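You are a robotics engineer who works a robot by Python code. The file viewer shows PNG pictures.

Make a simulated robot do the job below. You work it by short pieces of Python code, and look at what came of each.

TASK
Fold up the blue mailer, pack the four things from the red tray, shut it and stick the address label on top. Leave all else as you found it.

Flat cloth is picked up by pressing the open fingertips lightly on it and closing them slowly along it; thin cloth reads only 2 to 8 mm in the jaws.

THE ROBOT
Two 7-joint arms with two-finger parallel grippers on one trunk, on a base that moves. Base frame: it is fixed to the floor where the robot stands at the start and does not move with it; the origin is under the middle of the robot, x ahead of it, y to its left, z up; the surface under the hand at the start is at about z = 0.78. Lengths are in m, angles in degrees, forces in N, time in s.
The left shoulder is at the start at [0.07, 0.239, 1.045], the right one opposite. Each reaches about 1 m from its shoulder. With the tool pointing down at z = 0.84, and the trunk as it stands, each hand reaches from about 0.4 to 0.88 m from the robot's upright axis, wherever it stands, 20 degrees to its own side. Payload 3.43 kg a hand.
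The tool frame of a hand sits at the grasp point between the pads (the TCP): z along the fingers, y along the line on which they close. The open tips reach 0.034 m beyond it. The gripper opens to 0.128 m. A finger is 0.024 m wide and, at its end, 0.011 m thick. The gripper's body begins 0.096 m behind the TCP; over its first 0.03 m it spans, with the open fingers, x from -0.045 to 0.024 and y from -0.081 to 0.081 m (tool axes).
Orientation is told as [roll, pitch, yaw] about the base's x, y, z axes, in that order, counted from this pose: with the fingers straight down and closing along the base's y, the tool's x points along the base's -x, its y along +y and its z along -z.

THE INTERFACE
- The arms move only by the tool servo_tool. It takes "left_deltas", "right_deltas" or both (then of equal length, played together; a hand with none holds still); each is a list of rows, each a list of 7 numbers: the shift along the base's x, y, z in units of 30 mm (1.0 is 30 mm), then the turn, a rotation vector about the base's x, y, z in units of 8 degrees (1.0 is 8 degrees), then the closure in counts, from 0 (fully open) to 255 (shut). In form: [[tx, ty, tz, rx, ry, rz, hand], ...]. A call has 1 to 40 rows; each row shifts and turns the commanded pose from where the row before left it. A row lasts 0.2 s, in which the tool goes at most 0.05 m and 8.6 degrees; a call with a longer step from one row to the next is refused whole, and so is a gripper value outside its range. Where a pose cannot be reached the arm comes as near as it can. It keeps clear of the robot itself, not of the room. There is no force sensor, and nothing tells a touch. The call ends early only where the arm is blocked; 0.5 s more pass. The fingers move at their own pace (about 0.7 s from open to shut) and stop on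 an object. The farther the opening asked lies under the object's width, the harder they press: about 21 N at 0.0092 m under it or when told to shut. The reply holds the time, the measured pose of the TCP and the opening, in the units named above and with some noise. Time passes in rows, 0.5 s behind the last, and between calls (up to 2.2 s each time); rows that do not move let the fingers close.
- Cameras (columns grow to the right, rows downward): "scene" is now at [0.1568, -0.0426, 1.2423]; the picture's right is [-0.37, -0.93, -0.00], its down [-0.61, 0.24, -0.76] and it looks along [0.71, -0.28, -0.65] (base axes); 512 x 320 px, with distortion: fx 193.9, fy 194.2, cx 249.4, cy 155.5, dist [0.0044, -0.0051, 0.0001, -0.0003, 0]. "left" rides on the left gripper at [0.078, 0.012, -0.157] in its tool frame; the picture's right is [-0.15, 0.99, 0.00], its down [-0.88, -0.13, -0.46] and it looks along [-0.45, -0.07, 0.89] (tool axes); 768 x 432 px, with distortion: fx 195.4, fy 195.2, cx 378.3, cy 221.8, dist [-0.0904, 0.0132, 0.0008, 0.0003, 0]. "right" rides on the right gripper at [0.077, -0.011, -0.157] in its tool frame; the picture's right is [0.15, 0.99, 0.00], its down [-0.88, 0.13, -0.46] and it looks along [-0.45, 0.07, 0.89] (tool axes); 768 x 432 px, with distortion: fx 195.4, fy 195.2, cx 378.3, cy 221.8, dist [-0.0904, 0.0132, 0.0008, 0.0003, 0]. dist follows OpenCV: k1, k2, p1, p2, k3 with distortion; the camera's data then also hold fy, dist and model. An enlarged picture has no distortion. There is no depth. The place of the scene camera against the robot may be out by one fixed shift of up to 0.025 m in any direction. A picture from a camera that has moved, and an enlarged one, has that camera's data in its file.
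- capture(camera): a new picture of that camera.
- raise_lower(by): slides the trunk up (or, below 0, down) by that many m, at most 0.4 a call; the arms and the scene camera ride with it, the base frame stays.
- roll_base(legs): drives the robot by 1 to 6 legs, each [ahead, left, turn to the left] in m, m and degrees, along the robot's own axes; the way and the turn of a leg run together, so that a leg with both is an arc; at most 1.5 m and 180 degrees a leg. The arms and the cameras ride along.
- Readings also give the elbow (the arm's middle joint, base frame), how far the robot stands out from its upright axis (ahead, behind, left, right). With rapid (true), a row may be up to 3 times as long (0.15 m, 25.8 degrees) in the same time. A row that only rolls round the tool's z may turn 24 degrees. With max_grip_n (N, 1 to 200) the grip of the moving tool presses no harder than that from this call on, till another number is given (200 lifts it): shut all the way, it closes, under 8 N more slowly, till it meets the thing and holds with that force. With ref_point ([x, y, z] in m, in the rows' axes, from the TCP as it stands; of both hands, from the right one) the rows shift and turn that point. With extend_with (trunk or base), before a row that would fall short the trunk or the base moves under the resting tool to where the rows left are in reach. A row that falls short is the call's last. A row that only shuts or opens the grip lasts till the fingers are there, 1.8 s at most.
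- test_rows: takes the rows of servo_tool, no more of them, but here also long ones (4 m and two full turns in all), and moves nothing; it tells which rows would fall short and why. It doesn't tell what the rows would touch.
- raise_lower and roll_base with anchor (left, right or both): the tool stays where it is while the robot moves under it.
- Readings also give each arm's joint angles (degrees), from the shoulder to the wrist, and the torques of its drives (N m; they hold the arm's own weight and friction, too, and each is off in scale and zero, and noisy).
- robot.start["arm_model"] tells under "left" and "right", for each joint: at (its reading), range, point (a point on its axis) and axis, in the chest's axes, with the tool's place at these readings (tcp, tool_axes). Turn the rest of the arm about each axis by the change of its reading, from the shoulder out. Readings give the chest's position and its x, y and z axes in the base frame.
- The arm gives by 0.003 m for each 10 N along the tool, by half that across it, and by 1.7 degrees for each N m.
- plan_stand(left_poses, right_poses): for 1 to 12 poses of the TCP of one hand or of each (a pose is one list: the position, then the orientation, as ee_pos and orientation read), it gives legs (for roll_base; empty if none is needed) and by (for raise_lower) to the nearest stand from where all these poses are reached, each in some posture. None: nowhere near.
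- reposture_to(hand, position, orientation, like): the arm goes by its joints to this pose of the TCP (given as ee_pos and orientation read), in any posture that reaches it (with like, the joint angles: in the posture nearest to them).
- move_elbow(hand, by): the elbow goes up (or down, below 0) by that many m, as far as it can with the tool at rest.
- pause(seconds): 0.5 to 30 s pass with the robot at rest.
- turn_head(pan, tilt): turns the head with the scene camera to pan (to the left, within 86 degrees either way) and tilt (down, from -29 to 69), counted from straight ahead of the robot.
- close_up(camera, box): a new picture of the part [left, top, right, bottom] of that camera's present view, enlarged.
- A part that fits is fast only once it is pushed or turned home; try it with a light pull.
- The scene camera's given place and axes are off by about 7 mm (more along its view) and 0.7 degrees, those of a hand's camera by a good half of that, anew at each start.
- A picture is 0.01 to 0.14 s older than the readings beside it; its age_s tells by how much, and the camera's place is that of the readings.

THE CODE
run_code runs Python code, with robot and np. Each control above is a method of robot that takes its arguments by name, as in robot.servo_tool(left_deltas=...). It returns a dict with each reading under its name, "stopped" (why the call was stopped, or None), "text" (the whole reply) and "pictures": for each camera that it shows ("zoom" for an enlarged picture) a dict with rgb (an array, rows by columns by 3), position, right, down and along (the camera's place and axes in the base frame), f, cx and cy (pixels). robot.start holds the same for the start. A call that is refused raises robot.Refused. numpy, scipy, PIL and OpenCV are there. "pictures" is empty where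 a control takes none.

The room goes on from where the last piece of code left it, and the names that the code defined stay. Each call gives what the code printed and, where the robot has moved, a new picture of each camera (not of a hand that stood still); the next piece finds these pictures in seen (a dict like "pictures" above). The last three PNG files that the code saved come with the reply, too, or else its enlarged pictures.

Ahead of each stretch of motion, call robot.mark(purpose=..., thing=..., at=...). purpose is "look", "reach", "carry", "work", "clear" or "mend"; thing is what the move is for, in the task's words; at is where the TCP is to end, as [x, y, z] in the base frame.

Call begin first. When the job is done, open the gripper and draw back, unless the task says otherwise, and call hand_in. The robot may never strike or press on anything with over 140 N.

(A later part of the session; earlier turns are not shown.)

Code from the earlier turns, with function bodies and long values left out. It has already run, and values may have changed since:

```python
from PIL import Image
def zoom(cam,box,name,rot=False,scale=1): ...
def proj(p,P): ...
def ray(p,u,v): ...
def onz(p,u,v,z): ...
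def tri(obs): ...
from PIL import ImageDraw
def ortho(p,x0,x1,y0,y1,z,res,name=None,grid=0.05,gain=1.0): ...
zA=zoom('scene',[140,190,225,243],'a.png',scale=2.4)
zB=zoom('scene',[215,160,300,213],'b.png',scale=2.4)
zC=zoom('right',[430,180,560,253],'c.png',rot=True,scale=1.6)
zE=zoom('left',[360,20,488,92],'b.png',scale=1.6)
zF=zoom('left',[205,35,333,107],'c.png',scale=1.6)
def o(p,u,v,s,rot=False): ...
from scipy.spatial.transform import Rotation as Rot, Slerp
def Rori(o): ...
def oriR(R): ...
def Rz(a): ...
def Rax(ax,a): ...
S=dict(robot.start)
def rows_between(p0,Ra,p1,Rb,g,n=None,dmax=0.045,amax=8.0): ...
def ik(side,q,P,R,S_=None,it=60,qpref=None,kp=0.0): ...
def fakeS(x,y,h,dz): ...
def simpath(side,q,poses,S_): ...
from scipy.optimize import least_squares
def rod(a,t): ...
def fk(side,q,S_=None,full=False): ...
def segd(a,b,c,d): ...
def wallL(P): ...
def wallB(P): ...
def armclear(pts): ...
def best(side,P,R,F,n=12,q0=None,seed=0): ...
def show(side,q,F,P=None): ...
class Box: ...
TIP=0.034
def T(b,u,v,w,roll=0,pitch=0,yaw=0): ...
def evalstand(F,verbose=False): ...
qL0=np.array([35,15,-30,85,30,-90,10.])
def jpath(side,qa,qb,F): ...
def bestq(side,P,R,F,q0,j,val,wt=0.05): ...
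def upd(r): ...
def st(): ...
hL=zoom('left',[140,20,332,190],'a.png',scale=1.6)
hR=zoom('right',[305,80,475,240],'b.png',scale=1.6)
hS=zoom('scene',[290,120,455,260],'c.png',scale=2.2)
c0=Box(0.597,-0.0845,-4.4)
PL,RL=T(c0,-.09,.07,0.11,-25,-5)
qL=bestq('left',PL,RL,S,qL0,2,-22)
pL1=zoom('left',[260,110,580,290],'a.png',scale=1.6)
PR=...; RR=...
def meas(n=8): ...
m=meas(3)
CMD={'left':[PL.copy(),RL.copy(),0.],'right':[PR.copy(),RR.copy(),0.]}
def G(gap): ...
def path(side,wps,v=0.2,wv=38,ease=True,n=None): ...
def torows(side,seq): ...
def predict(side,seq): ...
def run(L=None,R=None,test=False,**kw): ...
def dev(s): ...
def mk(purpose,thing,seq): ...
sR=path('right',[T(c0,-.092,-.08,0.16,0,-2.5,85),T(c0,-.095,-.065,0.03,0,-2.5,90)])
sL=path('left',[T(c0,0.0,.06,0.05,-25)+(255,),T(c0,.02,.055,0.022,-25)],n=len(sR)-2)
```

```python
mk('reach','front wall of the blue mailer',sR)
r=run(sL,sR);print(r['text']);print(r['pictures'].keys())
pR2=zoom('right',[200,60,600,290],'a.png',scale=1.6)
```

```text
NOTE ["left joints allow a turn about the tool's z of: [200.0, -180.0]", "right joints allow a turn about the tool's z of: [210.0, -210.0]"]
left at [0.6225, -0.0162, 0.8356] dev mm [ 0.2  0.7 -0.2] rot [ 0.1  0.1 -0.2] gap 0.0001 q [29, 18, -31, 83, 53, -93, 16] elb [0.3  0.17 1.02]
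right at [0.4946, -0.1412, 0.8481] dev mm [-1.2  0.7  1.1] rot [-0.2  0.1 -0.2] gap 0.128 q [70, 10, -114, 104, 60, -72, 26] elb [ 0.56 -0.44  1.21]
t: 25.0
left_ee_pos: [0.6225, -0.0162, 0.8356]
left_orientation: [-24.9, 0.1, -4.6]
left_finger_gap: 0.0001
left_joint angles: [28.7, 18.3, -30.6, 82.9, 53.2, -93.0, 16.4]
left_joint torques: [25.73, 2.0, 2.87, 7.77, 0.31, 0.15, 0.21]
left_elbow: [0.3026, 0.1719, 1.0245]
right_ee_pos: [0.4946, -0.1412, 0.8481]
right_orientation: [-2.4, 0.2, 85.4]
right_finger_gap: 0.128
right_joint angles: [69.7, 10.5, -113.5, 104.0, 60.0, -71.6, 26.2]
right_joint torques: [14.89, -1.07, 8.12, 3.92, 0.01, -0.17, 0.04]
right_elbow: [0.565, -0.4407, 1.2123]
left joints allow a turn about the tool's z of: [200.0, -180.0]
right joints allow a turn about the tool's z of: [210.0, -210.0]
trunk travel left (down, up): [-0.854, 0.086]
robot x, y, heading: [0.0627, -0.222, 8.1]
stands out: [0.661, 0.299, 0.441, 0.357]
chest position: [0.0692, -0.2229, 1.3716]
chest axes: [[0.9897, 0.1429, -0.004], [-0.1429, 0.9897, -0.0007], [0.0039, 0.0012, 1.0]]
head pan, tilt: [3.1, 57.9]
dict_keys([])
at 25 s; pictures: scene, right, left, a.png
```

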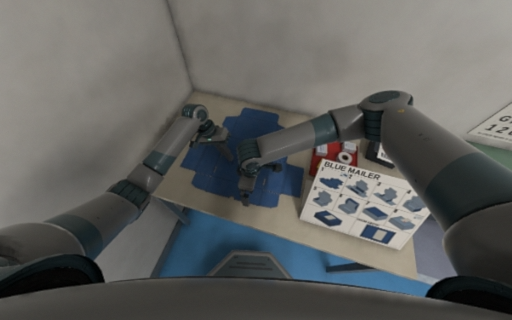

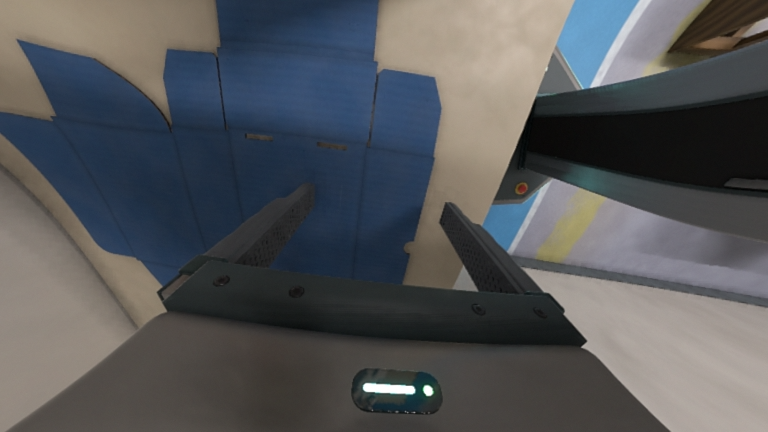

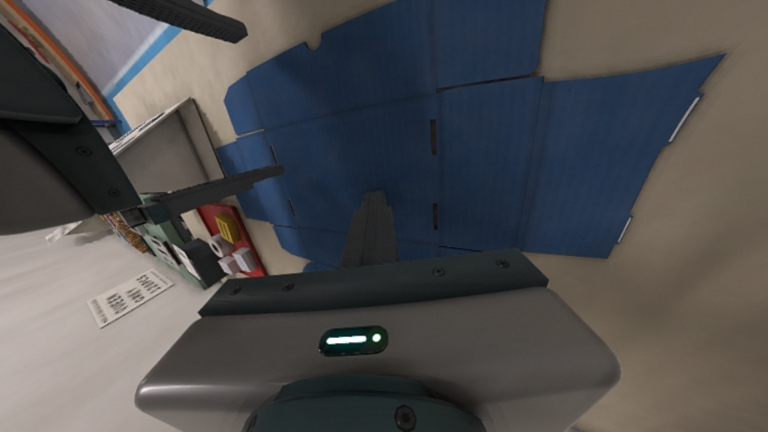

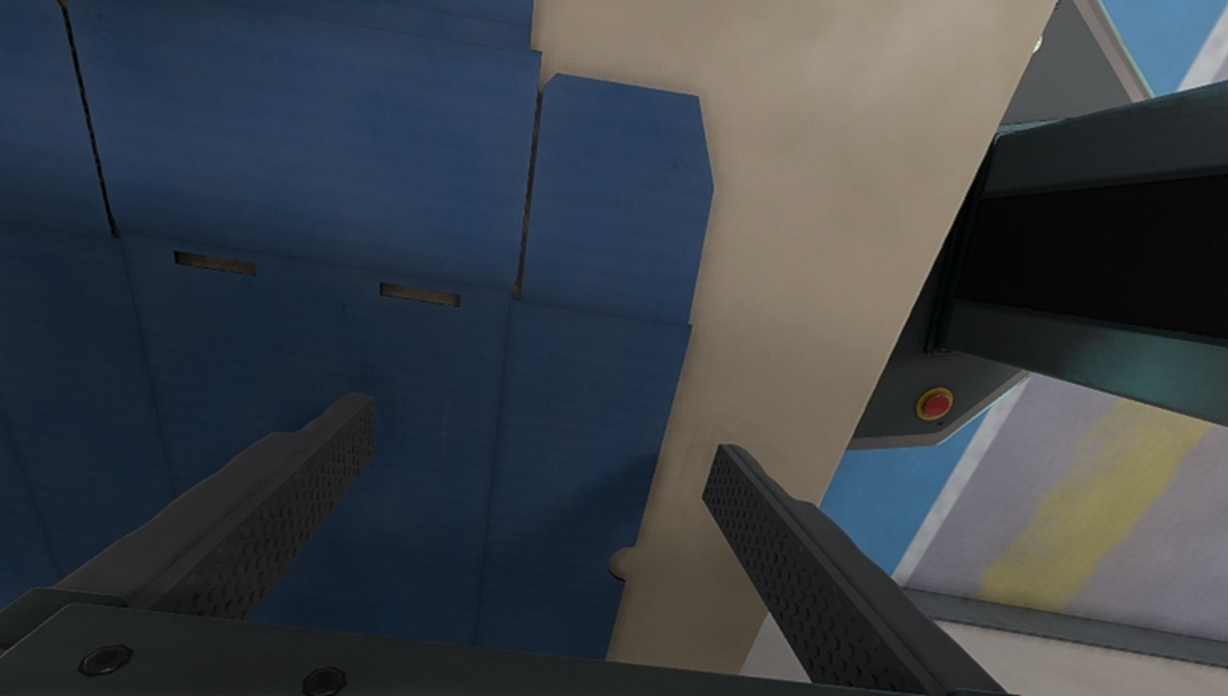

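```python
pL2=zoom('left',[200,0,740,290],'a.png',scale=1.7)
HP={'pL2':(np.array(S['left_ee_pos']),Rori(S['left_orientation'])),'pR2':(np.array(S['right_ee_pos']),Rori(S['right_orientation']))}
```

```text
at 25 s; pictures: a.png
```

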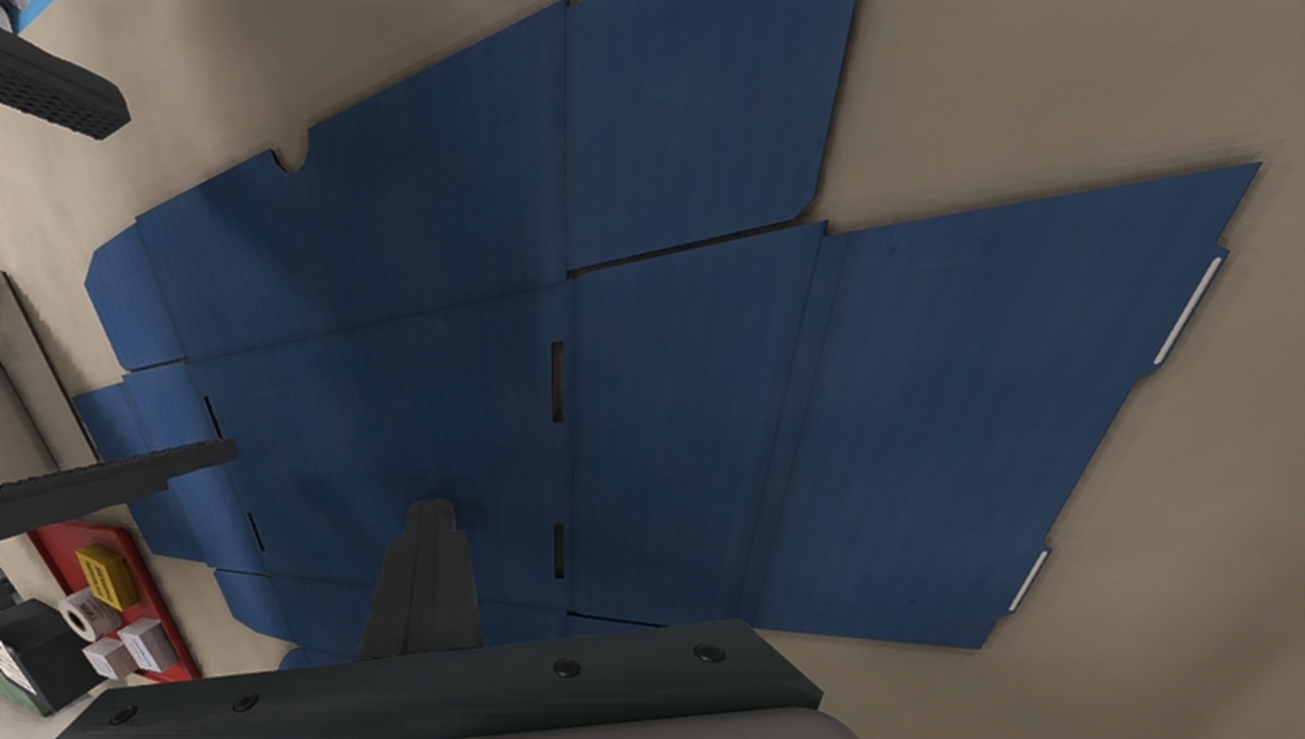

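```python
for s in('left','right'):
    for i in range(3):
        p=robot.capture(camera=s)['pictures'][s]
        P,R=CMD[s][:2]
        print(s,p['position'],((p['position']-P)@R).round(4),(np.array([p['right'],p['down'],p['along']])@R).round(4).tolist())
for s in('left','right'):
    p=robot.start['pictures'][s];P=np.array(robot.start[s+'_ee_pos']);R=Rori(robot.start[s+'_orientation'])
    print(s,((p['position']-P)@R).round(4),(np.array([p['right'],p['down'],p['along']])@R).round(4).tolist())
```

```text
left [0.5517 0.0663 0.9756] [ 0.0767  0.0112 -0.1594] [[-0.1487, 0.9889, -0.0031], [-0.8805, -0.1339, -0.4547], [-0.45, -0.0649, 0.8907]]
left [0.5517 0.0663 0.9756] [ 0.0767  0.0112 -0.1594] [[-0.1487, 0.9889, -0.0031], [-0.8805, -0.1339, -0.4547], [-0.45, -0.0649, 0.8907]]
left [0.5517 0.0663 0.9756] [ 0.0767  0.0112 -0.1594] [[-0.1487, 0.9889, -0.0031], [-0.8805, -0.1339, -0.4547], [-0.45, -0.0649, 0.8907]]
right [ 0.4937 -0.2196  1.0057] [ 0.0776 -0.0108 -0.1584] [[0.1423, 0.9898, -0.0032], [-0.8829, 0.1255, -0.4526], [-0.4477, 0.0672, 0.8917]]
right [ 0.4937 -0.2196  1.0057] [ 0.0776 -0.0108 -0.1584] [[0.1423, 0.9898, -0.0032], [-0.8829, 0.1255, -0.4526], [-0.4477, 0.0672, 0.8917]]
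right [ 0.4937 -0.2196  1.0057] [ 0.0776 -0.0108 -0.1584] [[0.1423, 0.9898, -0.0032], [-0.8829, 0.1255, -0.4526], [-0.4477, 0.0672, 0.8917]]
left [ 0.078   0.0115 -0.1589] [[-0.1484, 0.9889, 0.0005], [-0.8805, -0.1319, -0.4552], [-0.4501, -0.068, 0.8904]]
right [ 0.0789 -0.0117 -0.1563] [[0.1465, 0.9892, -0.0001], [-0.8816, 0.1306, -0.4538], [-0.4489, 0.0666, 0.8911]]
at 25 s; pictures: none, as the robot has not moved
```

```python
OB=[]
def add(p,cam,s,rot=False,**k):
    for n,(u,v) in k.items(): OB.append((cam,)+o(p,u,v,s,rot)+(n,))
add(pL1,'left',1.6,fwL=(657,100),fwR=(180,145),earL2=(802,103),earL1=(881,138),earR1=(96,189),earR2=(118,163),notchL=(401,124),notchR=(357,128),swLf=(865,293),iwLf=(1137,319),swRf=(128,280),iwRf=(50,289))
add(pR2,'right',1.6,fwR=(692,325),earR1=(698,97),earR2=(714,188),swRf=(542,51),notchR=(637,547),notchL=(628,583))
add(zE,'left',1.6,fwL=(284,134),earL1=(583,208),earL2=(482,146),swLf=(592,490),iwLf=(889,500))
add(zF,'left',1.6,fwR=(630,121),earR1=(383,237),earR2=(456,164),notchL=(1126,77),notchR=(1037,86),swRf=(449,493),iwRf=(191,546))
add(zC,'right',1.6,True,fwR=(679,517),earR1=(972,511),earR2=(861,537),notchL=(227,416),notchR=(300,432))
add(zA,'scene',2.4,fwL=(498,538),earL1=(75,558),earL2=(220,583),swLf=(73,314),notchL=(1080,385),notchR=(1198,354))
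add(zB,'scene',2.4,fwR=(635,648),earR1=(932,492),earR2=(846,569),swRf=(853,304),iwRf=(1150,207))
add(hL,'left',1.6,fwR=(1101,173),earR1=(1025,188),earR2=(1050,175),swRf=(1020,263),iwRf=(941,263),iwRb=(948,430),cTL=(820,248),cTR=(256,168),cBL=(922,138),cBR=(507,76),lFL=(660,503),lFR=(580,479),lBL=(662,613),lBR=(587,591),roll=(791,503))
add(hR,'right',1.6,fwR=(1051,346),earR1=(968,336),earR2=(1003,331),notchR=(1150,387),iwRb=(779,511),cTL=(916,495),cTR=(374,258),cBL=(897,262),cBR=(492,63),lFL=(461,525),lFR=(385,479),lBL=(398,623),lBR=(324,579),roll=(585,544))
add(hS,'scene',2.2,iwRf=(194,388),iwRb=(214,241),earR1=(81,434),earR2=(50,440),cTL=(305,194),cTR=(938,354),cBL=(190,494),cBR=(694,652),lFL=(582,186),lFR=(678,223),lBL=(604,90),lBR=(695,124),roll=(419,185))
add(pL2,'left',1.7,fwR=(135,217),earR1=(84,286),earR2=(93,254),notchL=(309,128),notchR=(271,149),swLf=(827,220),iwLf=(1262,162),swRf=(122,376),iwRf=(72,396),iwLb=(979,647))
names=sorted({x[4] for x in OB});free=[n for n in names if n[0] in 'cl' or n=='roll']
X0={}
for n in names:
    ob=[x[1:4] for x in OB if x[4]==n]
    X0[n]=tri(ob)[0] if n in free else onz(*ob[0],0.786)
cams=['left','right','scene']
def corr(p,c):
    A=np.array([p['right'],p['down'],p['along']]).T
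    U,_,V=np.linalg.svd(A);A=U@V
    A2=A@Rot.from_rotvec(c[3:]).as_matrix();q=dict(p);q['position']=p['position']+A@c[:3];q['right'],q['down'],q['along']=A2.T;return q
MOUNT={'left':(np.array([0.078,0.0117,-0.157]),np.array([[-0.1484,0.9889,0],[-0.8805,-0.1319,-0.4552],[-0.4501,-0.068,0.8904]])),
       'right':(np.array([0.077,-0.0113,-0.157]),np.array([[0.1455,0.9894,0],[-0.8816,0.1296,-0.4538],[-0.4489,0.0666,0.8911]]))}
def toolcam(p,s):
    q=dict(p);q['position']=MOUNT[s][0];q['right'],q['down'],q['along']=MOUNT[s][1];return q
FT=[('right',o(pR2,720,444,1.6),[.012,.064,.034]),('right',o(pR2,702,499,1.6),[-.012,.064,.034]),('right',o(pR2,374,397,1.6),[.012,-.064,.034]),('right',o(pR2,374,449,1.6),[-.012,-.064,.034]),
('left',o(pL1,640,305,1.6),[.012,.064,.034]),('left',o(pL1,639,351,1.6),[-.012,.064,.034]),('left',o(pL1,216,363,1.6),[.012,-.064,.034]),('left',o(pL1,235,425,1.6),[-.012,-.064,.034])]
def unpack(x):
    C={c:x[6*i:6*i+6] for i,c in enumerate(cams)};z=x[18];X={}
    for i,n in enumerate(names):
        X[n]=x[19+3*i:22+3*i].copy()
        if n not in free: X[n][2]=z
    return C,X
def res(x):
    C,X=unpack(x);r=[]
    for cam,p,u,v,n in OB:
        q=corr(p,C[cam]);d=ray(q,u,v);e=X[n]-q['position'];r+=list(np.cross(e,d)/0.0008)
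    for s,(p,u,v),Pt in FT:
        q=corr(toolcam(p,s),C[s]);r+=list(np.cross(np.array(Pt)-q['position'],ray(q,u,v))/0.001)
    for c in cams: r+=list(C[c][:3]/(0.012 if c=='scene' else 0.003))+list(C[c][3:]/(0.01 if c=='scene' else 0.006))
    return np.array(r)
x0=np.r_[np.zeros(18),0.786,np.concatenate([X0[n] for n in names])]
sol=least_squares(res,x0,loss='soft_l1',x_scale=0.01,max_nfev=30);CAL,XB=unpack(sol.x)
for c in cams: print(c,(CAL[c][:3]*1000).round(1),np.degrees(CAL[c][3:]).round(2))
for n in names: print(n,XB[n].round(4),c0.loc(XB[n]).round(4))
rr=res(sol.x);e=np.linalg.norm(rr[:3*len(OB)].reshape(-1,3),axis=1)*.8;print(e.round(1));print(np.linalg.norm(rr[3*len(OB):3*len(OB)+24].reshape(-1,3),axis=1).round(1))
```

```text
left [ 2.1  3.6 -4.1] [-0.05  0.39 -0.53]
right [-2.2  1.1  9.9] [-0.22 -0.17  0.19]
scene [  8.5   6.2 -13.4] [ 0.67 -0.64  0.13]
cBL [ 0.422  -0.3484  0.7897] [-0.1542 -0.2765  0.0067]
cBR [ 0.3837 -0.703   0.7876] [-0.1653 -0.6331  0.0046]
cTL [ 0.5545 -0.3634  1.022 ] [-0.0209 -0.2814  0.239 ]
cTR [ 0.5159 -0.7191  1.02  ] [-0.0322 -0.639   0.237 ]
earL1 [0.4829 0.1152 0.7836] [-0.1291  0.1903  0.0006]
earL2 [0.4685 0.0913 0.7836] [-0.1416  0.1655  0.0006]
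earR1 [ 0.4556 -0.2596  0.7836] [-0.1276 -0.1854  0.0006]
earR2 [ 0.4449 -0.2342  0.7836] [-0.1402 -0.1609  0.0006]
fwL [0.4598 0.0447 0.7836] [-0.1467  0.1183  0.0006]
fwR [ 0.443  -0.1866  0.7836] [-0.1457 -0.1136  0.0006]
iwLb [0.6922 0.1837 0.7836] [0.0743 0.2747 0.0006]
iwLf [0.5497 0.1931 0.7836] [-0.0684  0.2731  0.0006]
iwRb [ 0.6507 -0.3563  0.7836] [ 0.0744 -0.2669  0.0006]
iwRf [ 0.5105 -0.3449  0.7836] [-0.0662 -0.2663  0.0006]
lBL [ 0.8305 -0.6744  0.8557] [ 0.2781 -0.5703  0.0727]
lBR [ 0.8076 -0.7472  0.8538] [ 0.2608 -0.6446  0.0708]
lFL [ 0.721  -0.6402  0.8553] [ 0.1663 -0.5445  0.0723]
lFR [ 0.6992 -0.7115  0.8553] [ 0.15   -0.6174  0.0723]
notchL [ 0.4518 -0.06    0.7836] [-0.1466  0.0133  0.0006]
notchR [ 0.4503 -0.0822  0.7836] [-0.1465 -0.009   0.0006]
roll [ 0.7219 -0.5253  0.8186] [ 0.1584 -0.4299  0.0356]
swLf [0.5371 0.1163 0.7836] [-0.0751  0.1956  0.0006]
swRf [ 0.509  -0.2678  0.7836] [-0.0736 -0.1895  0.0006]
[0.3 0.6 0.4 0.4 0.7 0.7 0.4 0.2 0.9 0.7 0.2 0.2 0.4 0.4 0.5 1.  0.7 0.7
 0.7 0.2 0.5 0.3 0.2 0.7 0.7 0.8 0.6 0.8 0.2 0.4 1.5 1.8 1.7 0.8 0.1 0.3
 0.2 0.3 0.6 0.1 0.1 0.5 1.  0.9 0.8 1.2 0.3 2.4 0.5 0.1 0.9 1.7 2.5 0.6
 1.6 0.9 0.5 0.6 0.5 1.5 0.6 1.  1.4 1.1 0.5 3.3 0.4 0.6 0.4 0.8 0.4 0.2
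 0.8 0.4 1.  3.  1.4 2.7 4.4 2.9 0.8 1.  0.9 0.2 0.4 0.7 1.1 1.9 0.1 1.3
 2.2 0.2 0.4 0.2 1.2 0.6 0.3 0. ]
[1.8 1.7 3.1 3.2 1.9 9.3 1.1 2.5]
at 25 s; pictures: none, as the robot has not moved
```

```python
def cap(s): return corr(robot.capture(camera=s)['pictures'][s],CAL[s])
def zoomc(cam,box,name,rot=False,scale=1.6): return corr(zoom(cam,box,name,rot,scale),CAL[cam])
def truepose(s):
    p=robot.capture(camera=s)['pictures'][s]
    A=np.array([p['right'],p['down'],p['along']]).T
    U,_,V=np.linalg.svd(A@MOUNT[s][1]);R=U@V
    return p['position']-R@MOUNT[s][0],R
def tdev(*ss):
    for s in ss or('left','right'):
        P,R=truepose(s);print(' ',s,'cam-based dev mm',((P-CMD[s][0])*1000).round(1),'rot',Rot.from_matrix(R@CMD[s][1].T).as_rotvec(degrees=True).round(2),'torq',S[s+'_joint torques'])
tdev()
ZT=0.781
p=c0.P(0.0035,0.0035);c0=Box(p[0],p[1],-4.25)
sL=path('left',[T(c0,.02,.052,0.0025,-25)],v=0.035)
sR=path('right',[T(c0,-.150-.008+.064,-.065,0.0018,0,-2.5,90)],v=0.05)
mk('reach','front wall of the blue mailer',sR)
run(sL,sR);tdev()
```

```text
left cam-based dev mm [1.3 0.9 2.2] rot [ 0.19 -0.02 -0.02] torq [25.73, 2.0, 2.87, 7.77, 0.31, 0.15, 0.21]
  right cam-based dev mm [-0.8 -0.8  1.3] rot [-0.08  0.16 -0.19] torq [14.89, -1.07, 8.12, 3.92, 0.01, -0.17, 0.04]
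NOTE ["left joints allow a turn about the tool's z of: [190.0, -190.0]", "right joints allow a turn about the tool's z of: [210.0, -210.0]"]
left at [0.6258, -0.0169, 0.8179] dev mm [ 0.2 -0.3  3.6] rot [-0.1  0.   0. ] gap 0.0001 q [29, 18, -31, 79, 53, -91, 14] elb [0.3  0.17 1.02]
right at [0.5011, -0.1406, 0.8171] dev mm [ 0.4 -1.6  0.3] rot [-0.3  0.2 -0.4] gap 0.1277 q [68, 10, -115, 100, 59, -69, 24] elb [ 0.56 -0.44  1.2 ]
  left cam-based dev mm [ 0.7 -0.6  4.7] rot [-0.06  0.17  0.1 ] torq [22.83, 3.18, 2.39, 5.44, -0.38, 0.49, 0.04]
  right cam-based dev mm [-0.2 -1.7  0.7] rot [ 0.08  0.27 -0.28] torq [14.56, -1.33, 8.42, 3.56, 0.07, 0.15, 0.02]
at 27 s; pictures: scene, right, left
```

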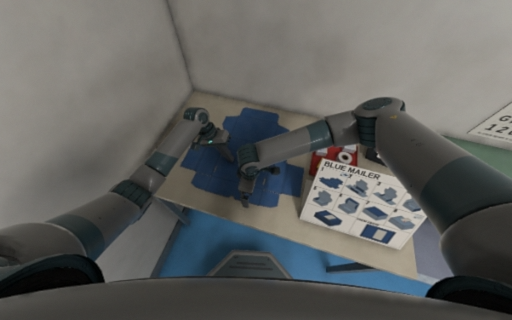

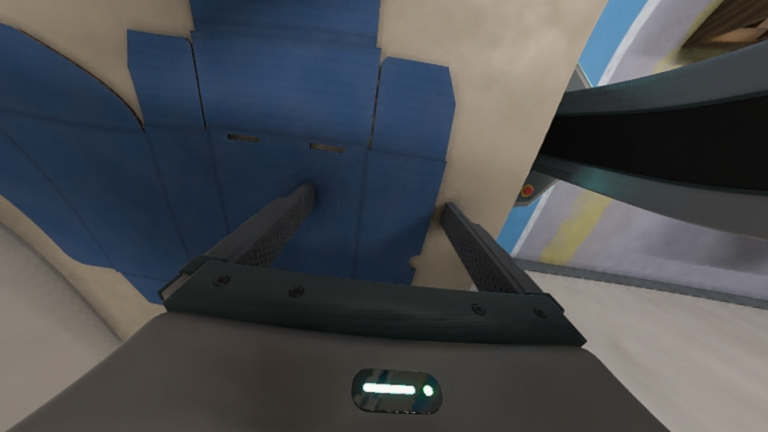

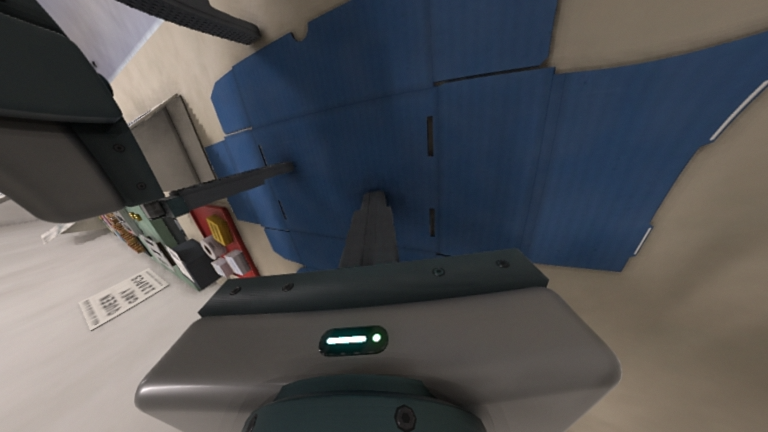

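```python
zoomc('left',[200,0,328,72],'a.png');zoomc('right',[385,175,513,247],'b.png');zoomc('left',[230,130,358,202],'c.png');
```

```text
at 27 s; pictures: a.png, b.png, c.png
```

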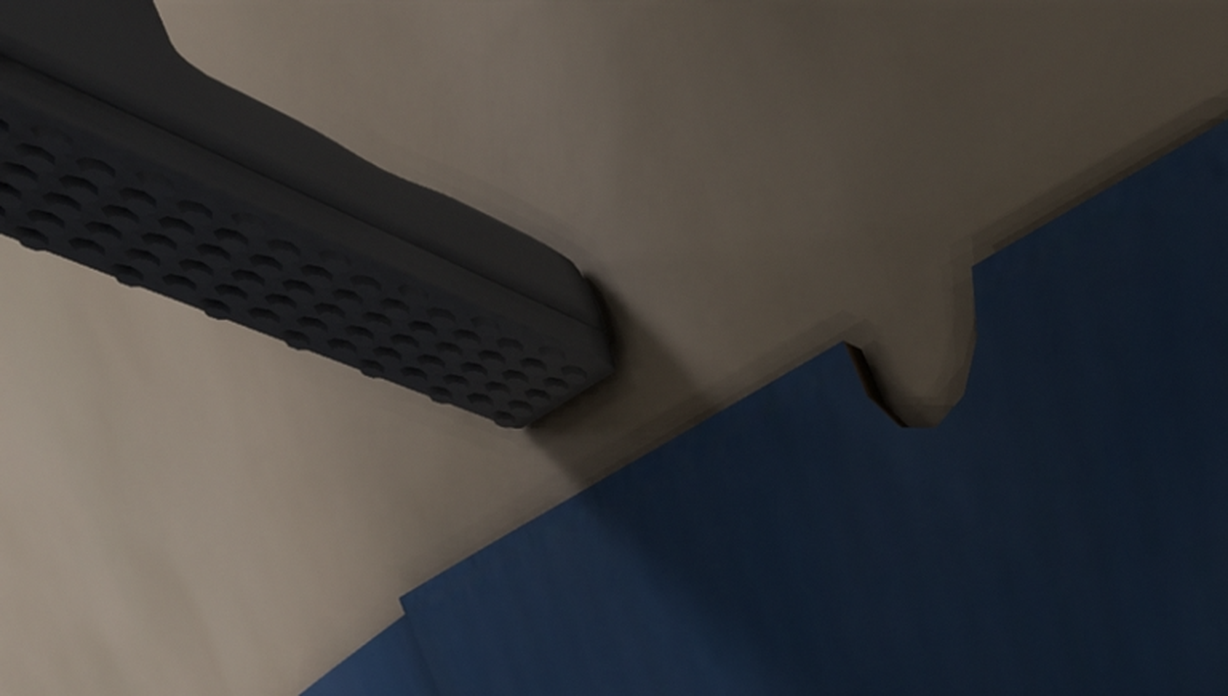

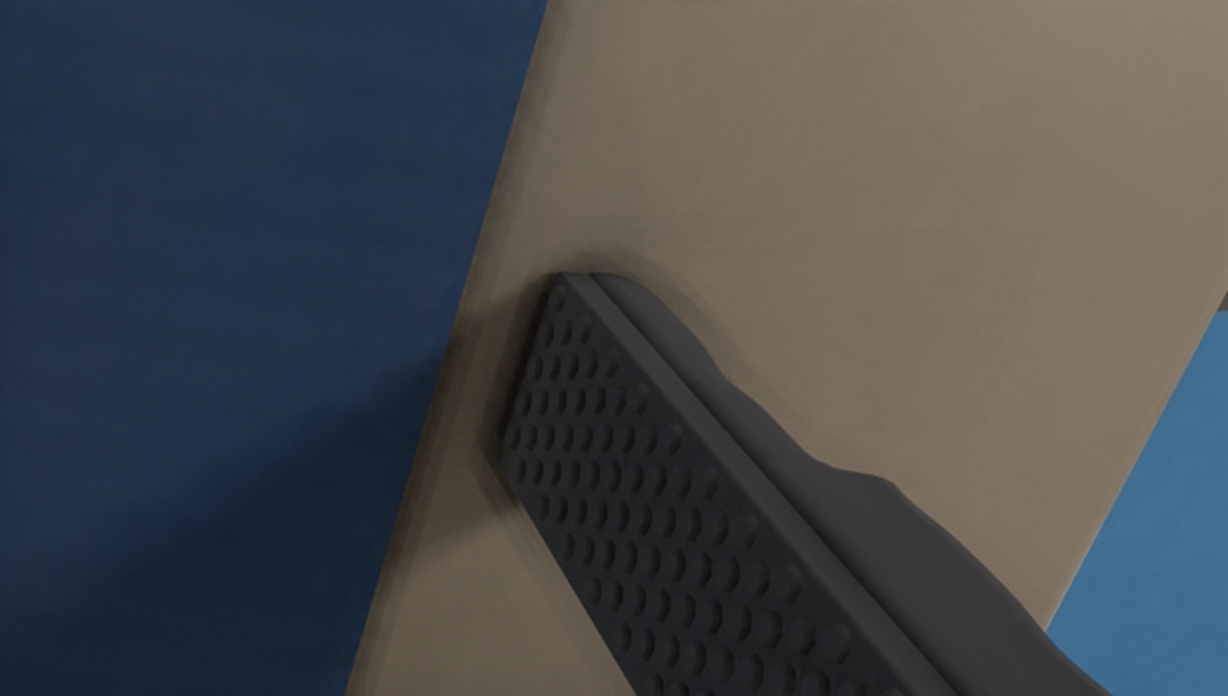

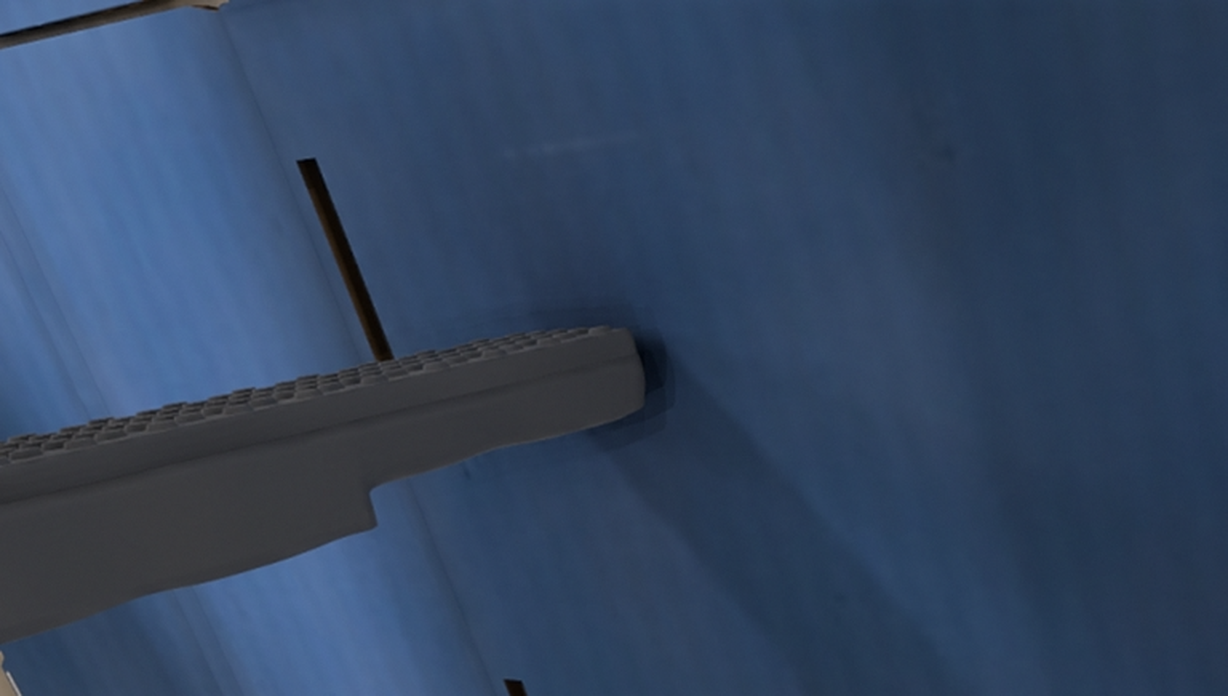

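```python
def padR(b,u,w,v=-.065,tilt=-2.5,y=0.064):
    R=b.O(0,tilt,90);return b.P(u,v,w)-R@np.array([0,y,TIP]),R
print(c0.loc(CMD['right'][0]+CMD['right'][1]@np.array([0,.064,TIP])))
sL=path('left',[T(c0,.02,.052,0.0003,-25)],v=0.035)
w0=-0.0015
sq=[padR(c0,-.153,w0),padR(c0,-.149,w0),padR(c0,-.1465,w0)]
for th in(3,7,12,18,24,30):
    sq.append(padR(c0,-.077-.0695*np.cos(np.radians(th)),w0+.072*np.sin(np.radians(th))))
sR=[(P,R,0.) for P,R in sq]
mk('work','front wall of the blue mailer',sR)
def run(L=None,R=None,test=False,**kw):
    n=max(len(L or []),len(R or []));a={}
    if L: L=L+[L[-1]]*(n-len(L));a['left_deltas']=torows('left',L)
    if R: R=R+[R[-1]]*(n-len(R));a['right_deltas']=torows('right',R)
    if test:
        if L: predict('left',L)
        if R: predict('right',R)
        t=robot.test_rows(**a)['text'];print(n,'rows:',t);return t=='every row is in reach'
    r=upd(robot.servo_tool(**a,**kw))
    if L: CMD['left']=[L[-1][0].copy(),L[-1][1].copy(),L[-1][2]]
    if R: CMD['right']=[R[-1][0].copy(),R[-1][1].copy(),R[-1][2]]
    extra=[l for l in r['text'].split('\n') if not any(l.startswith(k) for k in('t:','left_','right_','trunk travel','robot x','stands out','chest','head pan','left joints','right joints'))]
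    if extra: print('NOTE',extra)
    for s,q in(('left',L),('right',R)):
        if q: dev(s)
    return r
run(sL,sR);print(S['left_joint torques'],S['right_joint torques'])
```

```text
[-0.15793909 -0.065      -0.00099164]
left at [0.6263, -0.0164, 0.8161] dev mm [0.7 0.2 4. ] rot [-0.3  0.  -0.1] gap 0.0001 q [29, 18, -31, 79, 53, -90, 14] elb [0.3  0.17 1.02]
right at [0.5188, -0.1411, 0.852] dev mm [-2.6 -0.5 -0.3] rot [-0.1 -0.2  0.2] gap 0.1279 q [71, 11, -113, 102, 62, -70, 22] elb [ 0.57 -0.44  1.22]
[20.72, 3.3, 2.06, 4.27, -0.56, 0.27, 0.13] [15.3, -0.3, 8.13, 3.46, -0.06, -0.04, 0.0]
at 29 s; pictures: scene, right
```

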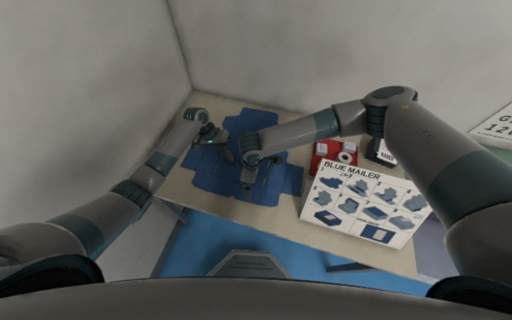

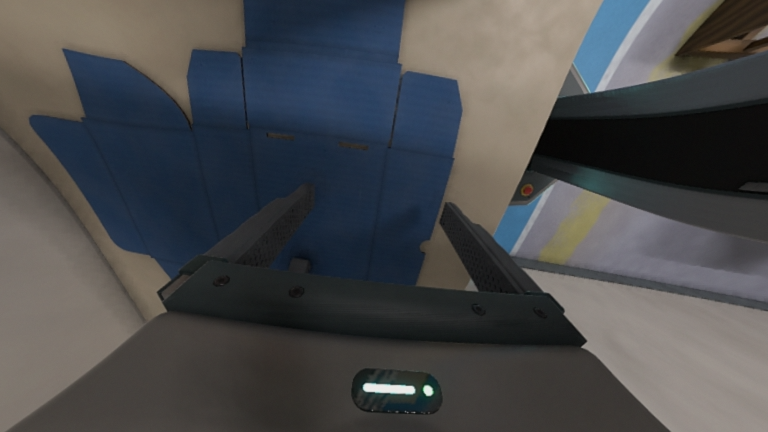

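```python
def overlay(p,b,polys,name,scale=1.6,rot=False,gain=1.3):
    im=Image.fromarray(np.clip(p['rgb']*gain,0,255).astype(np.uint8));im=im.resize((int(im.width*scale),int(im.height*scale)),Image.LANCZOS);D=ImageDraw.Draw(im)
    for poly in polys:
        Pw=np.array([b.P(*q) for q in poly]);Q=np.concatenate([np.linspace(a,c,8) for a,c in zip(Pw,Pw[1:])])
        if (((Q-p['position'])@p['along'])<0.01).any(): continue
        uv=(proj(p,Q)+.5)*scale-.5;D.line([tuple(x) for x in uv],fill=(255,255,0),width=1)
    if rot: im=im.rotate(180)
    im.save(name)
flat=[[tuple(c0.loc(XB[n])) for n in ['iwRb','iwRf','swRf','earR1','earR2','fwR','notchR','notchL','fwL','earL2','earL1','swLf','iwLf','iwLb']]]
a=zoomc('left',[200,0,740,290],'a.png');overlay(a,c0,flat,'a.png')
b=zoomc('right',[230,50,600,290],'b.png');overlay(b,c0,flat,'b.png')
```

```text
at 29 s; pictures: a.png, b.png
```

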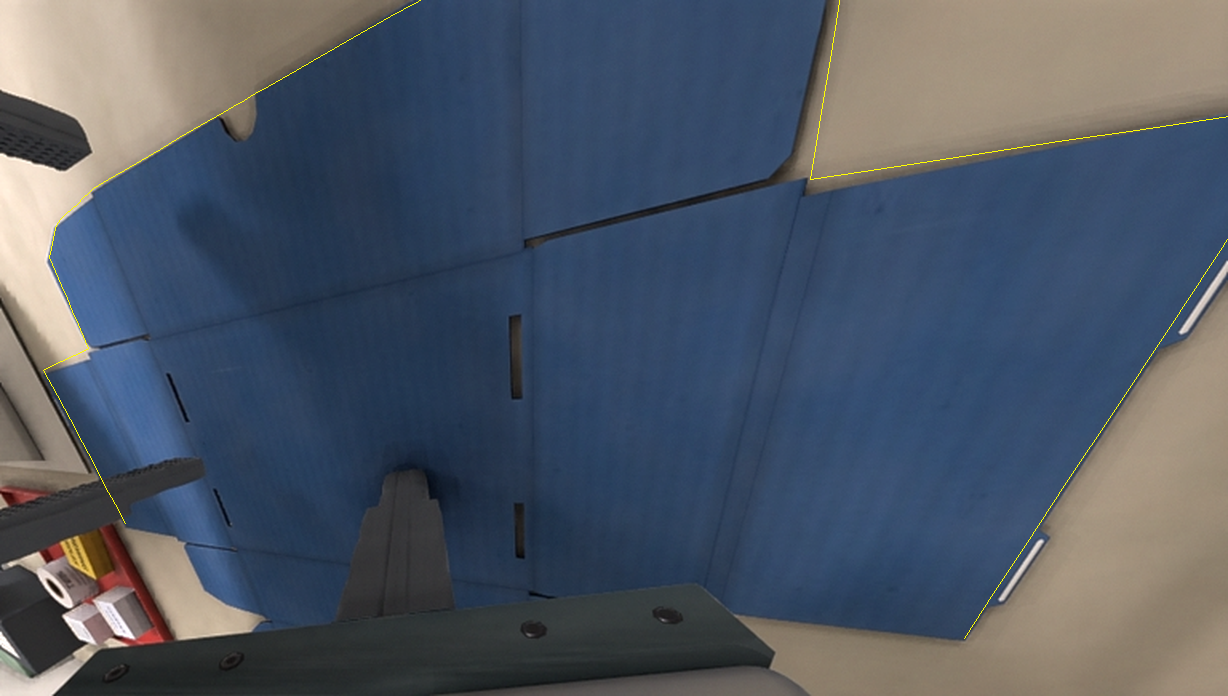

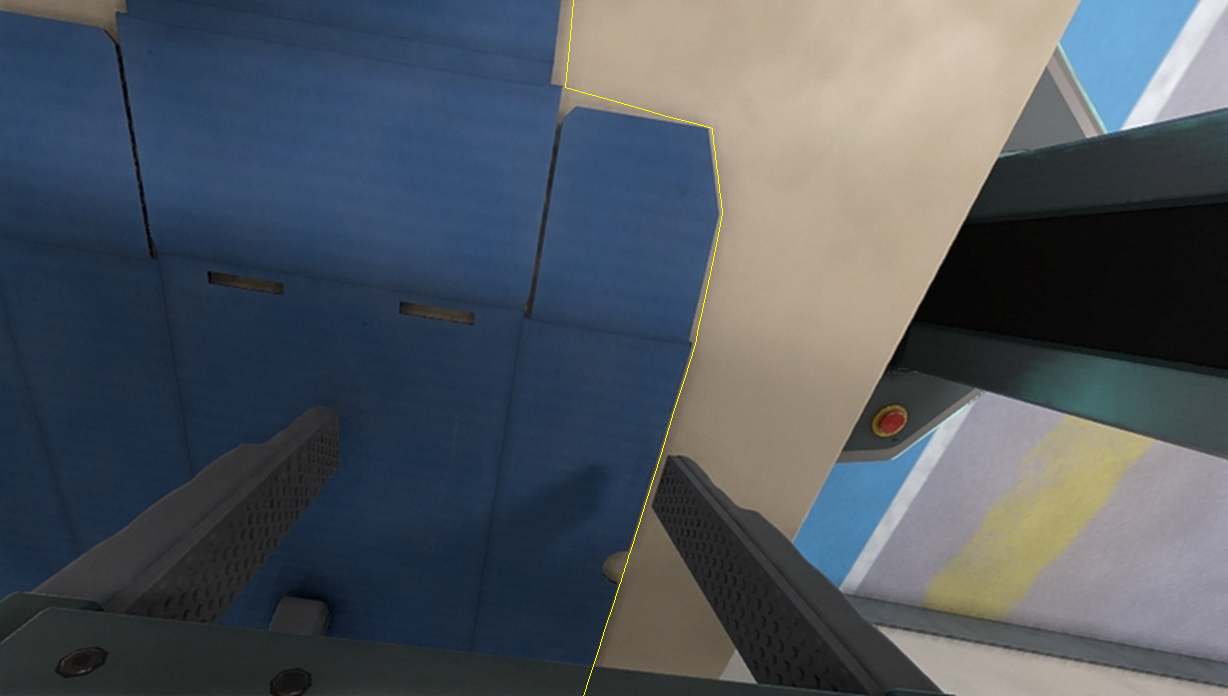

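```python
sL=path('left',[T(c0,.02,.052,-0.002,-25)],v=0.035)
w0=-0.002
sR=path('right',[padR(c0,-.157,0.012,-.045),padR(c0,-.157,w0,-.04)],v=0.08)
sR+=[padR(c0,u,w0,-.04)+(0.,) for u in(-.154,-.149,-.145,-.143)]
mk('mend','front wall of the blue mailer',sR)
run(sL,sR);print(S['left_joint torques'],S['right_joint torques'])
a=zoomc('left',[200,0,400,112],'a.png');overlay(a,c0,flat,'a.png')
b=zoomc('right',[230,50,600,290],'b.png');overlay(b,c0,flat,'b.png')
zoomc('right',[385,175,513,247],'c.png');
```

```text
left at [0.6263, -0.0163, 0.8157] dev mm [0.7 0.3 5.9] rot [-0.3 -0.1 -0.2] gap 0.0001 q [29, 17, -31, 78, 53, -90, 14] elb [0.3  0.16 1.02]
right at [0.5133, -0.1145, 0.8161] dev mm [-4.2  0.7  0.3] rot [0.1 1.1 0.1] gap 0.1279 q [67, 7, -114, 94, 62, -68, 20] elb [ 0.56 -0.42  1.2 ]
[17.14, 3.29, 1.63, 2.74, -0.86, -0.1, 0.06] [16.9, 0.23, 8.17, -2.28, -1.62, -0.49, 0.05]
at 32 s; pictures: scene, right, a.png, b.png, c.png
```

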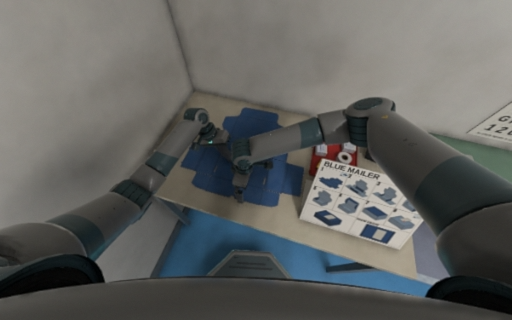

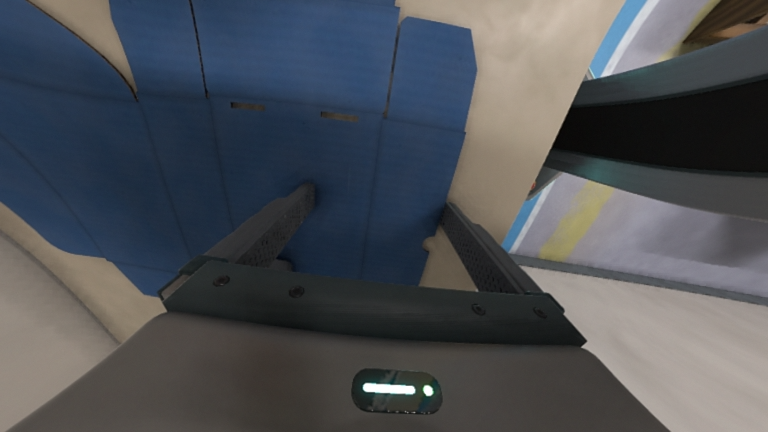

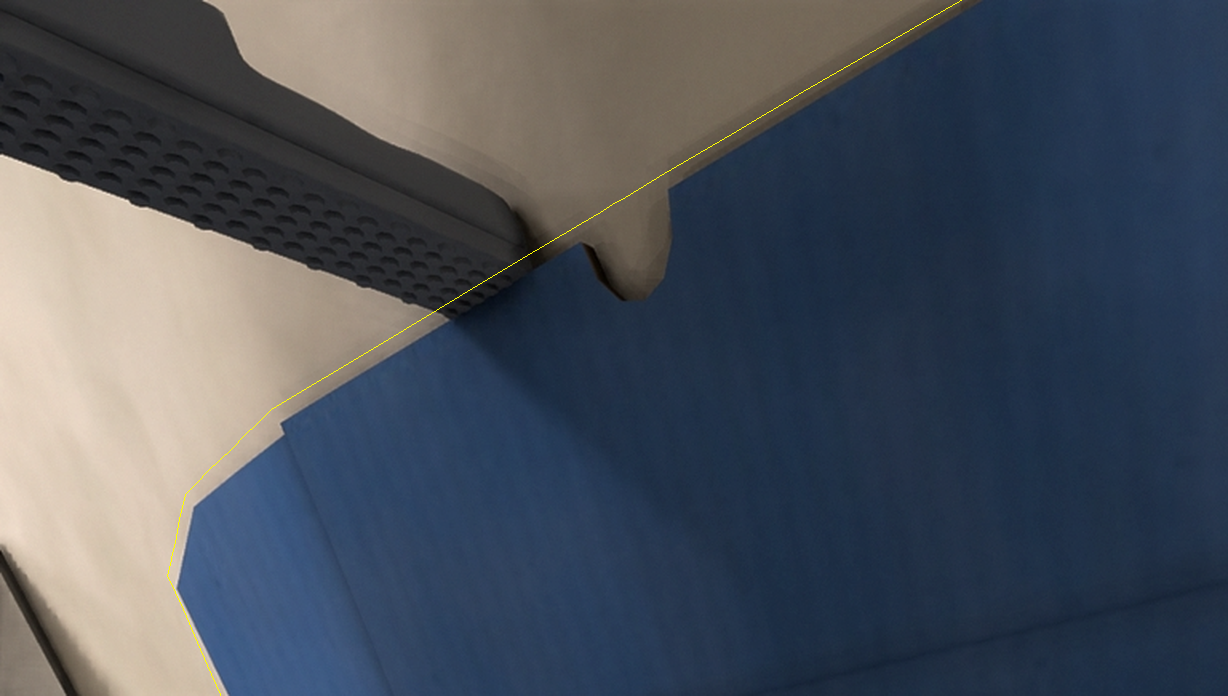

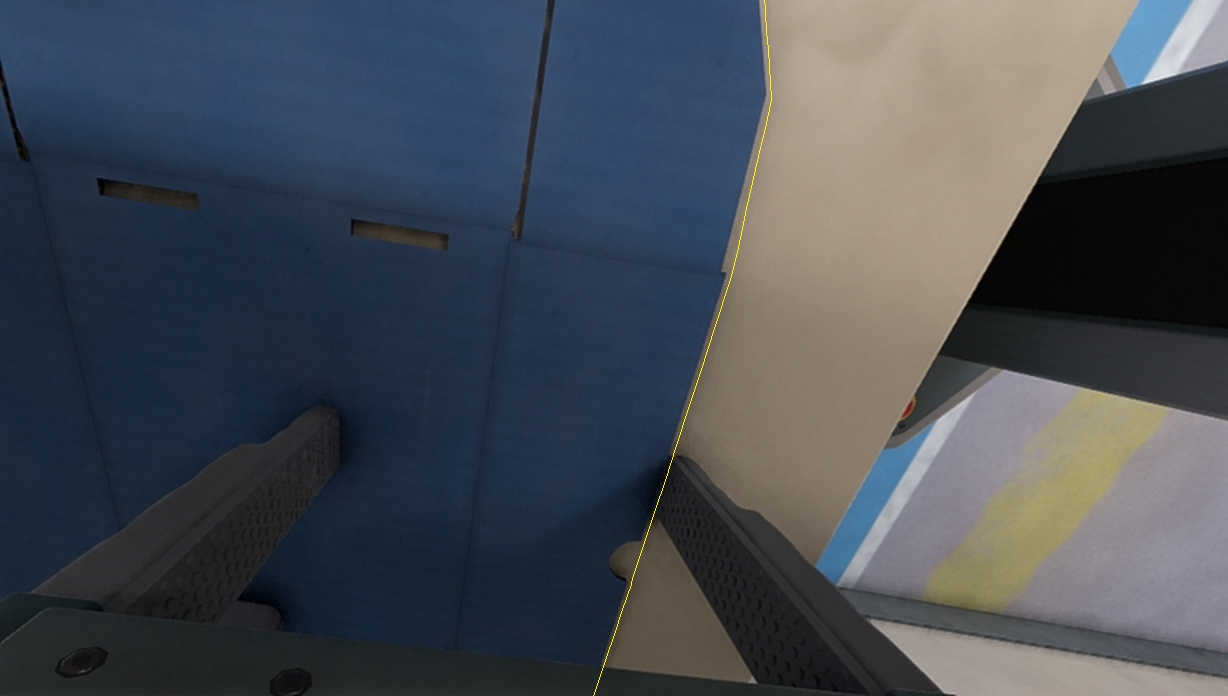

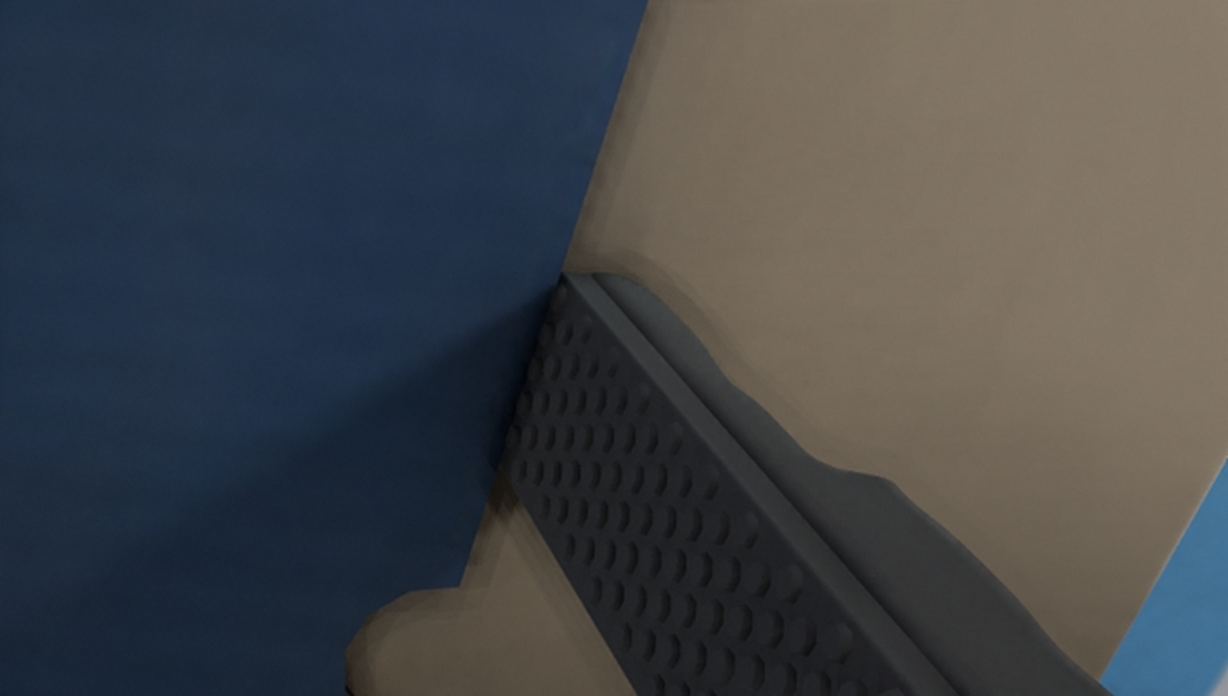

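```python
sR=[padR(c0,-.075-.0675*np.cos(np.radians(th)),w0+.072*np.sin(np.radians(th)),-.04)+(0.,) for th in(2,5,10,16,22,28)]
mk('work','front wall of the blue mailer',sR)
run(None,sR);print(S['left_joint torques'],S['right_joint torques'])
a=zoomc('left',[150,0,550,225],'a.png');overlay(a,c0,flat,'a.png')
```

```text
right at [0.5261, -0.1159, 0.8498] dev mm [ 0.3 -0.1  0.2] rot [-0.1 -0.1 -0.1] gap 0.1279 q [70, 8, -112, 97, 63, -70, 21] elb [ 0.57 -0.42  1.22]
[16.57, 3.67, 1.24, 3.67, -0.63, -0.46, 0.14] [16.24, -1.11, 8.64, 3.49, 0.05, -0.19, 0.02]
at 33 s; pictures: scene, right, a.png
```

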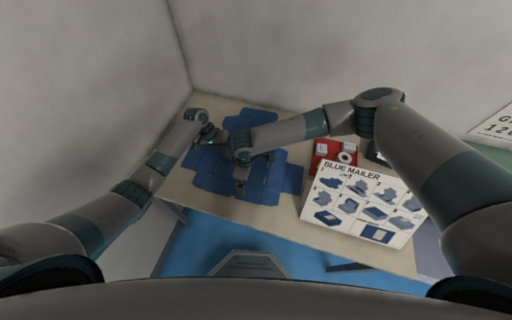

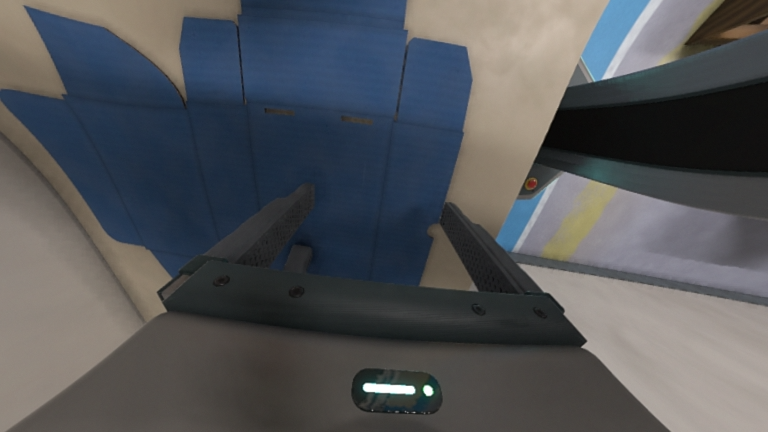

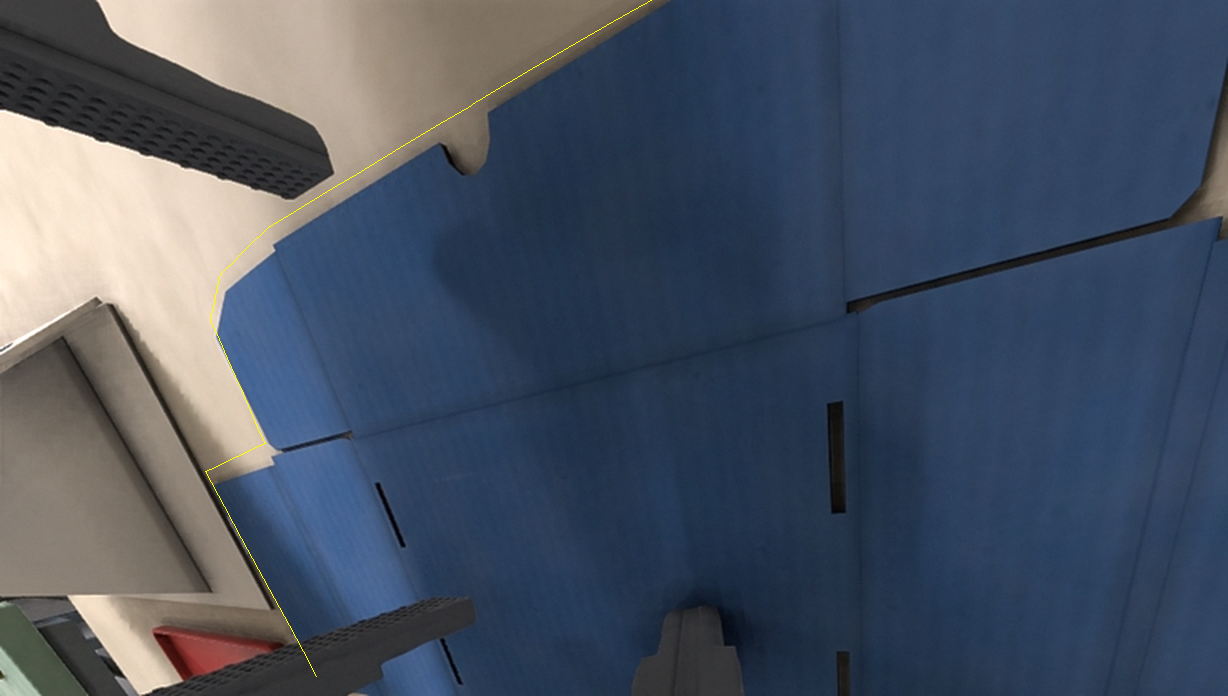

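```python
pr=corr(seen['right'],CAL['right'])
b=zoomc('right',[400,20,640,290],'b.png')
ortho(pr,0.33,0.75,-0.36,0.1,0.781,0.0005,'a.png',gain=1.3)
c1=c0.moved(-0.098,0.04)
for tilt in(-25,-40):
    s=path('right',[padR(c0,-.2,0.05,-.02,tilt),padR(c1,-.165,-0.015,-.04,tilt),padR(c1,-.11,.05,-.04,tilt),padR(c1,-.04,.04,-.04,-15)])
    run(None,s,test=True)
```

```text
pred right [  71.    0. -114.  100.   53.  -78.   34.] elb [ 0.56 -0.36  1.23] min wall,card [0.382 0.102] err 0.0
11 rows: every row is in reach
 pred right [  71.    0. -114.  100.   53.  -78.   33.] elb [ 0.56 -0.37  1.22] min wall,card [0.382 0.104] err 0.0
14 rows: every row is in reach
at 33 s; pictures: scene, b.png, a.png
```

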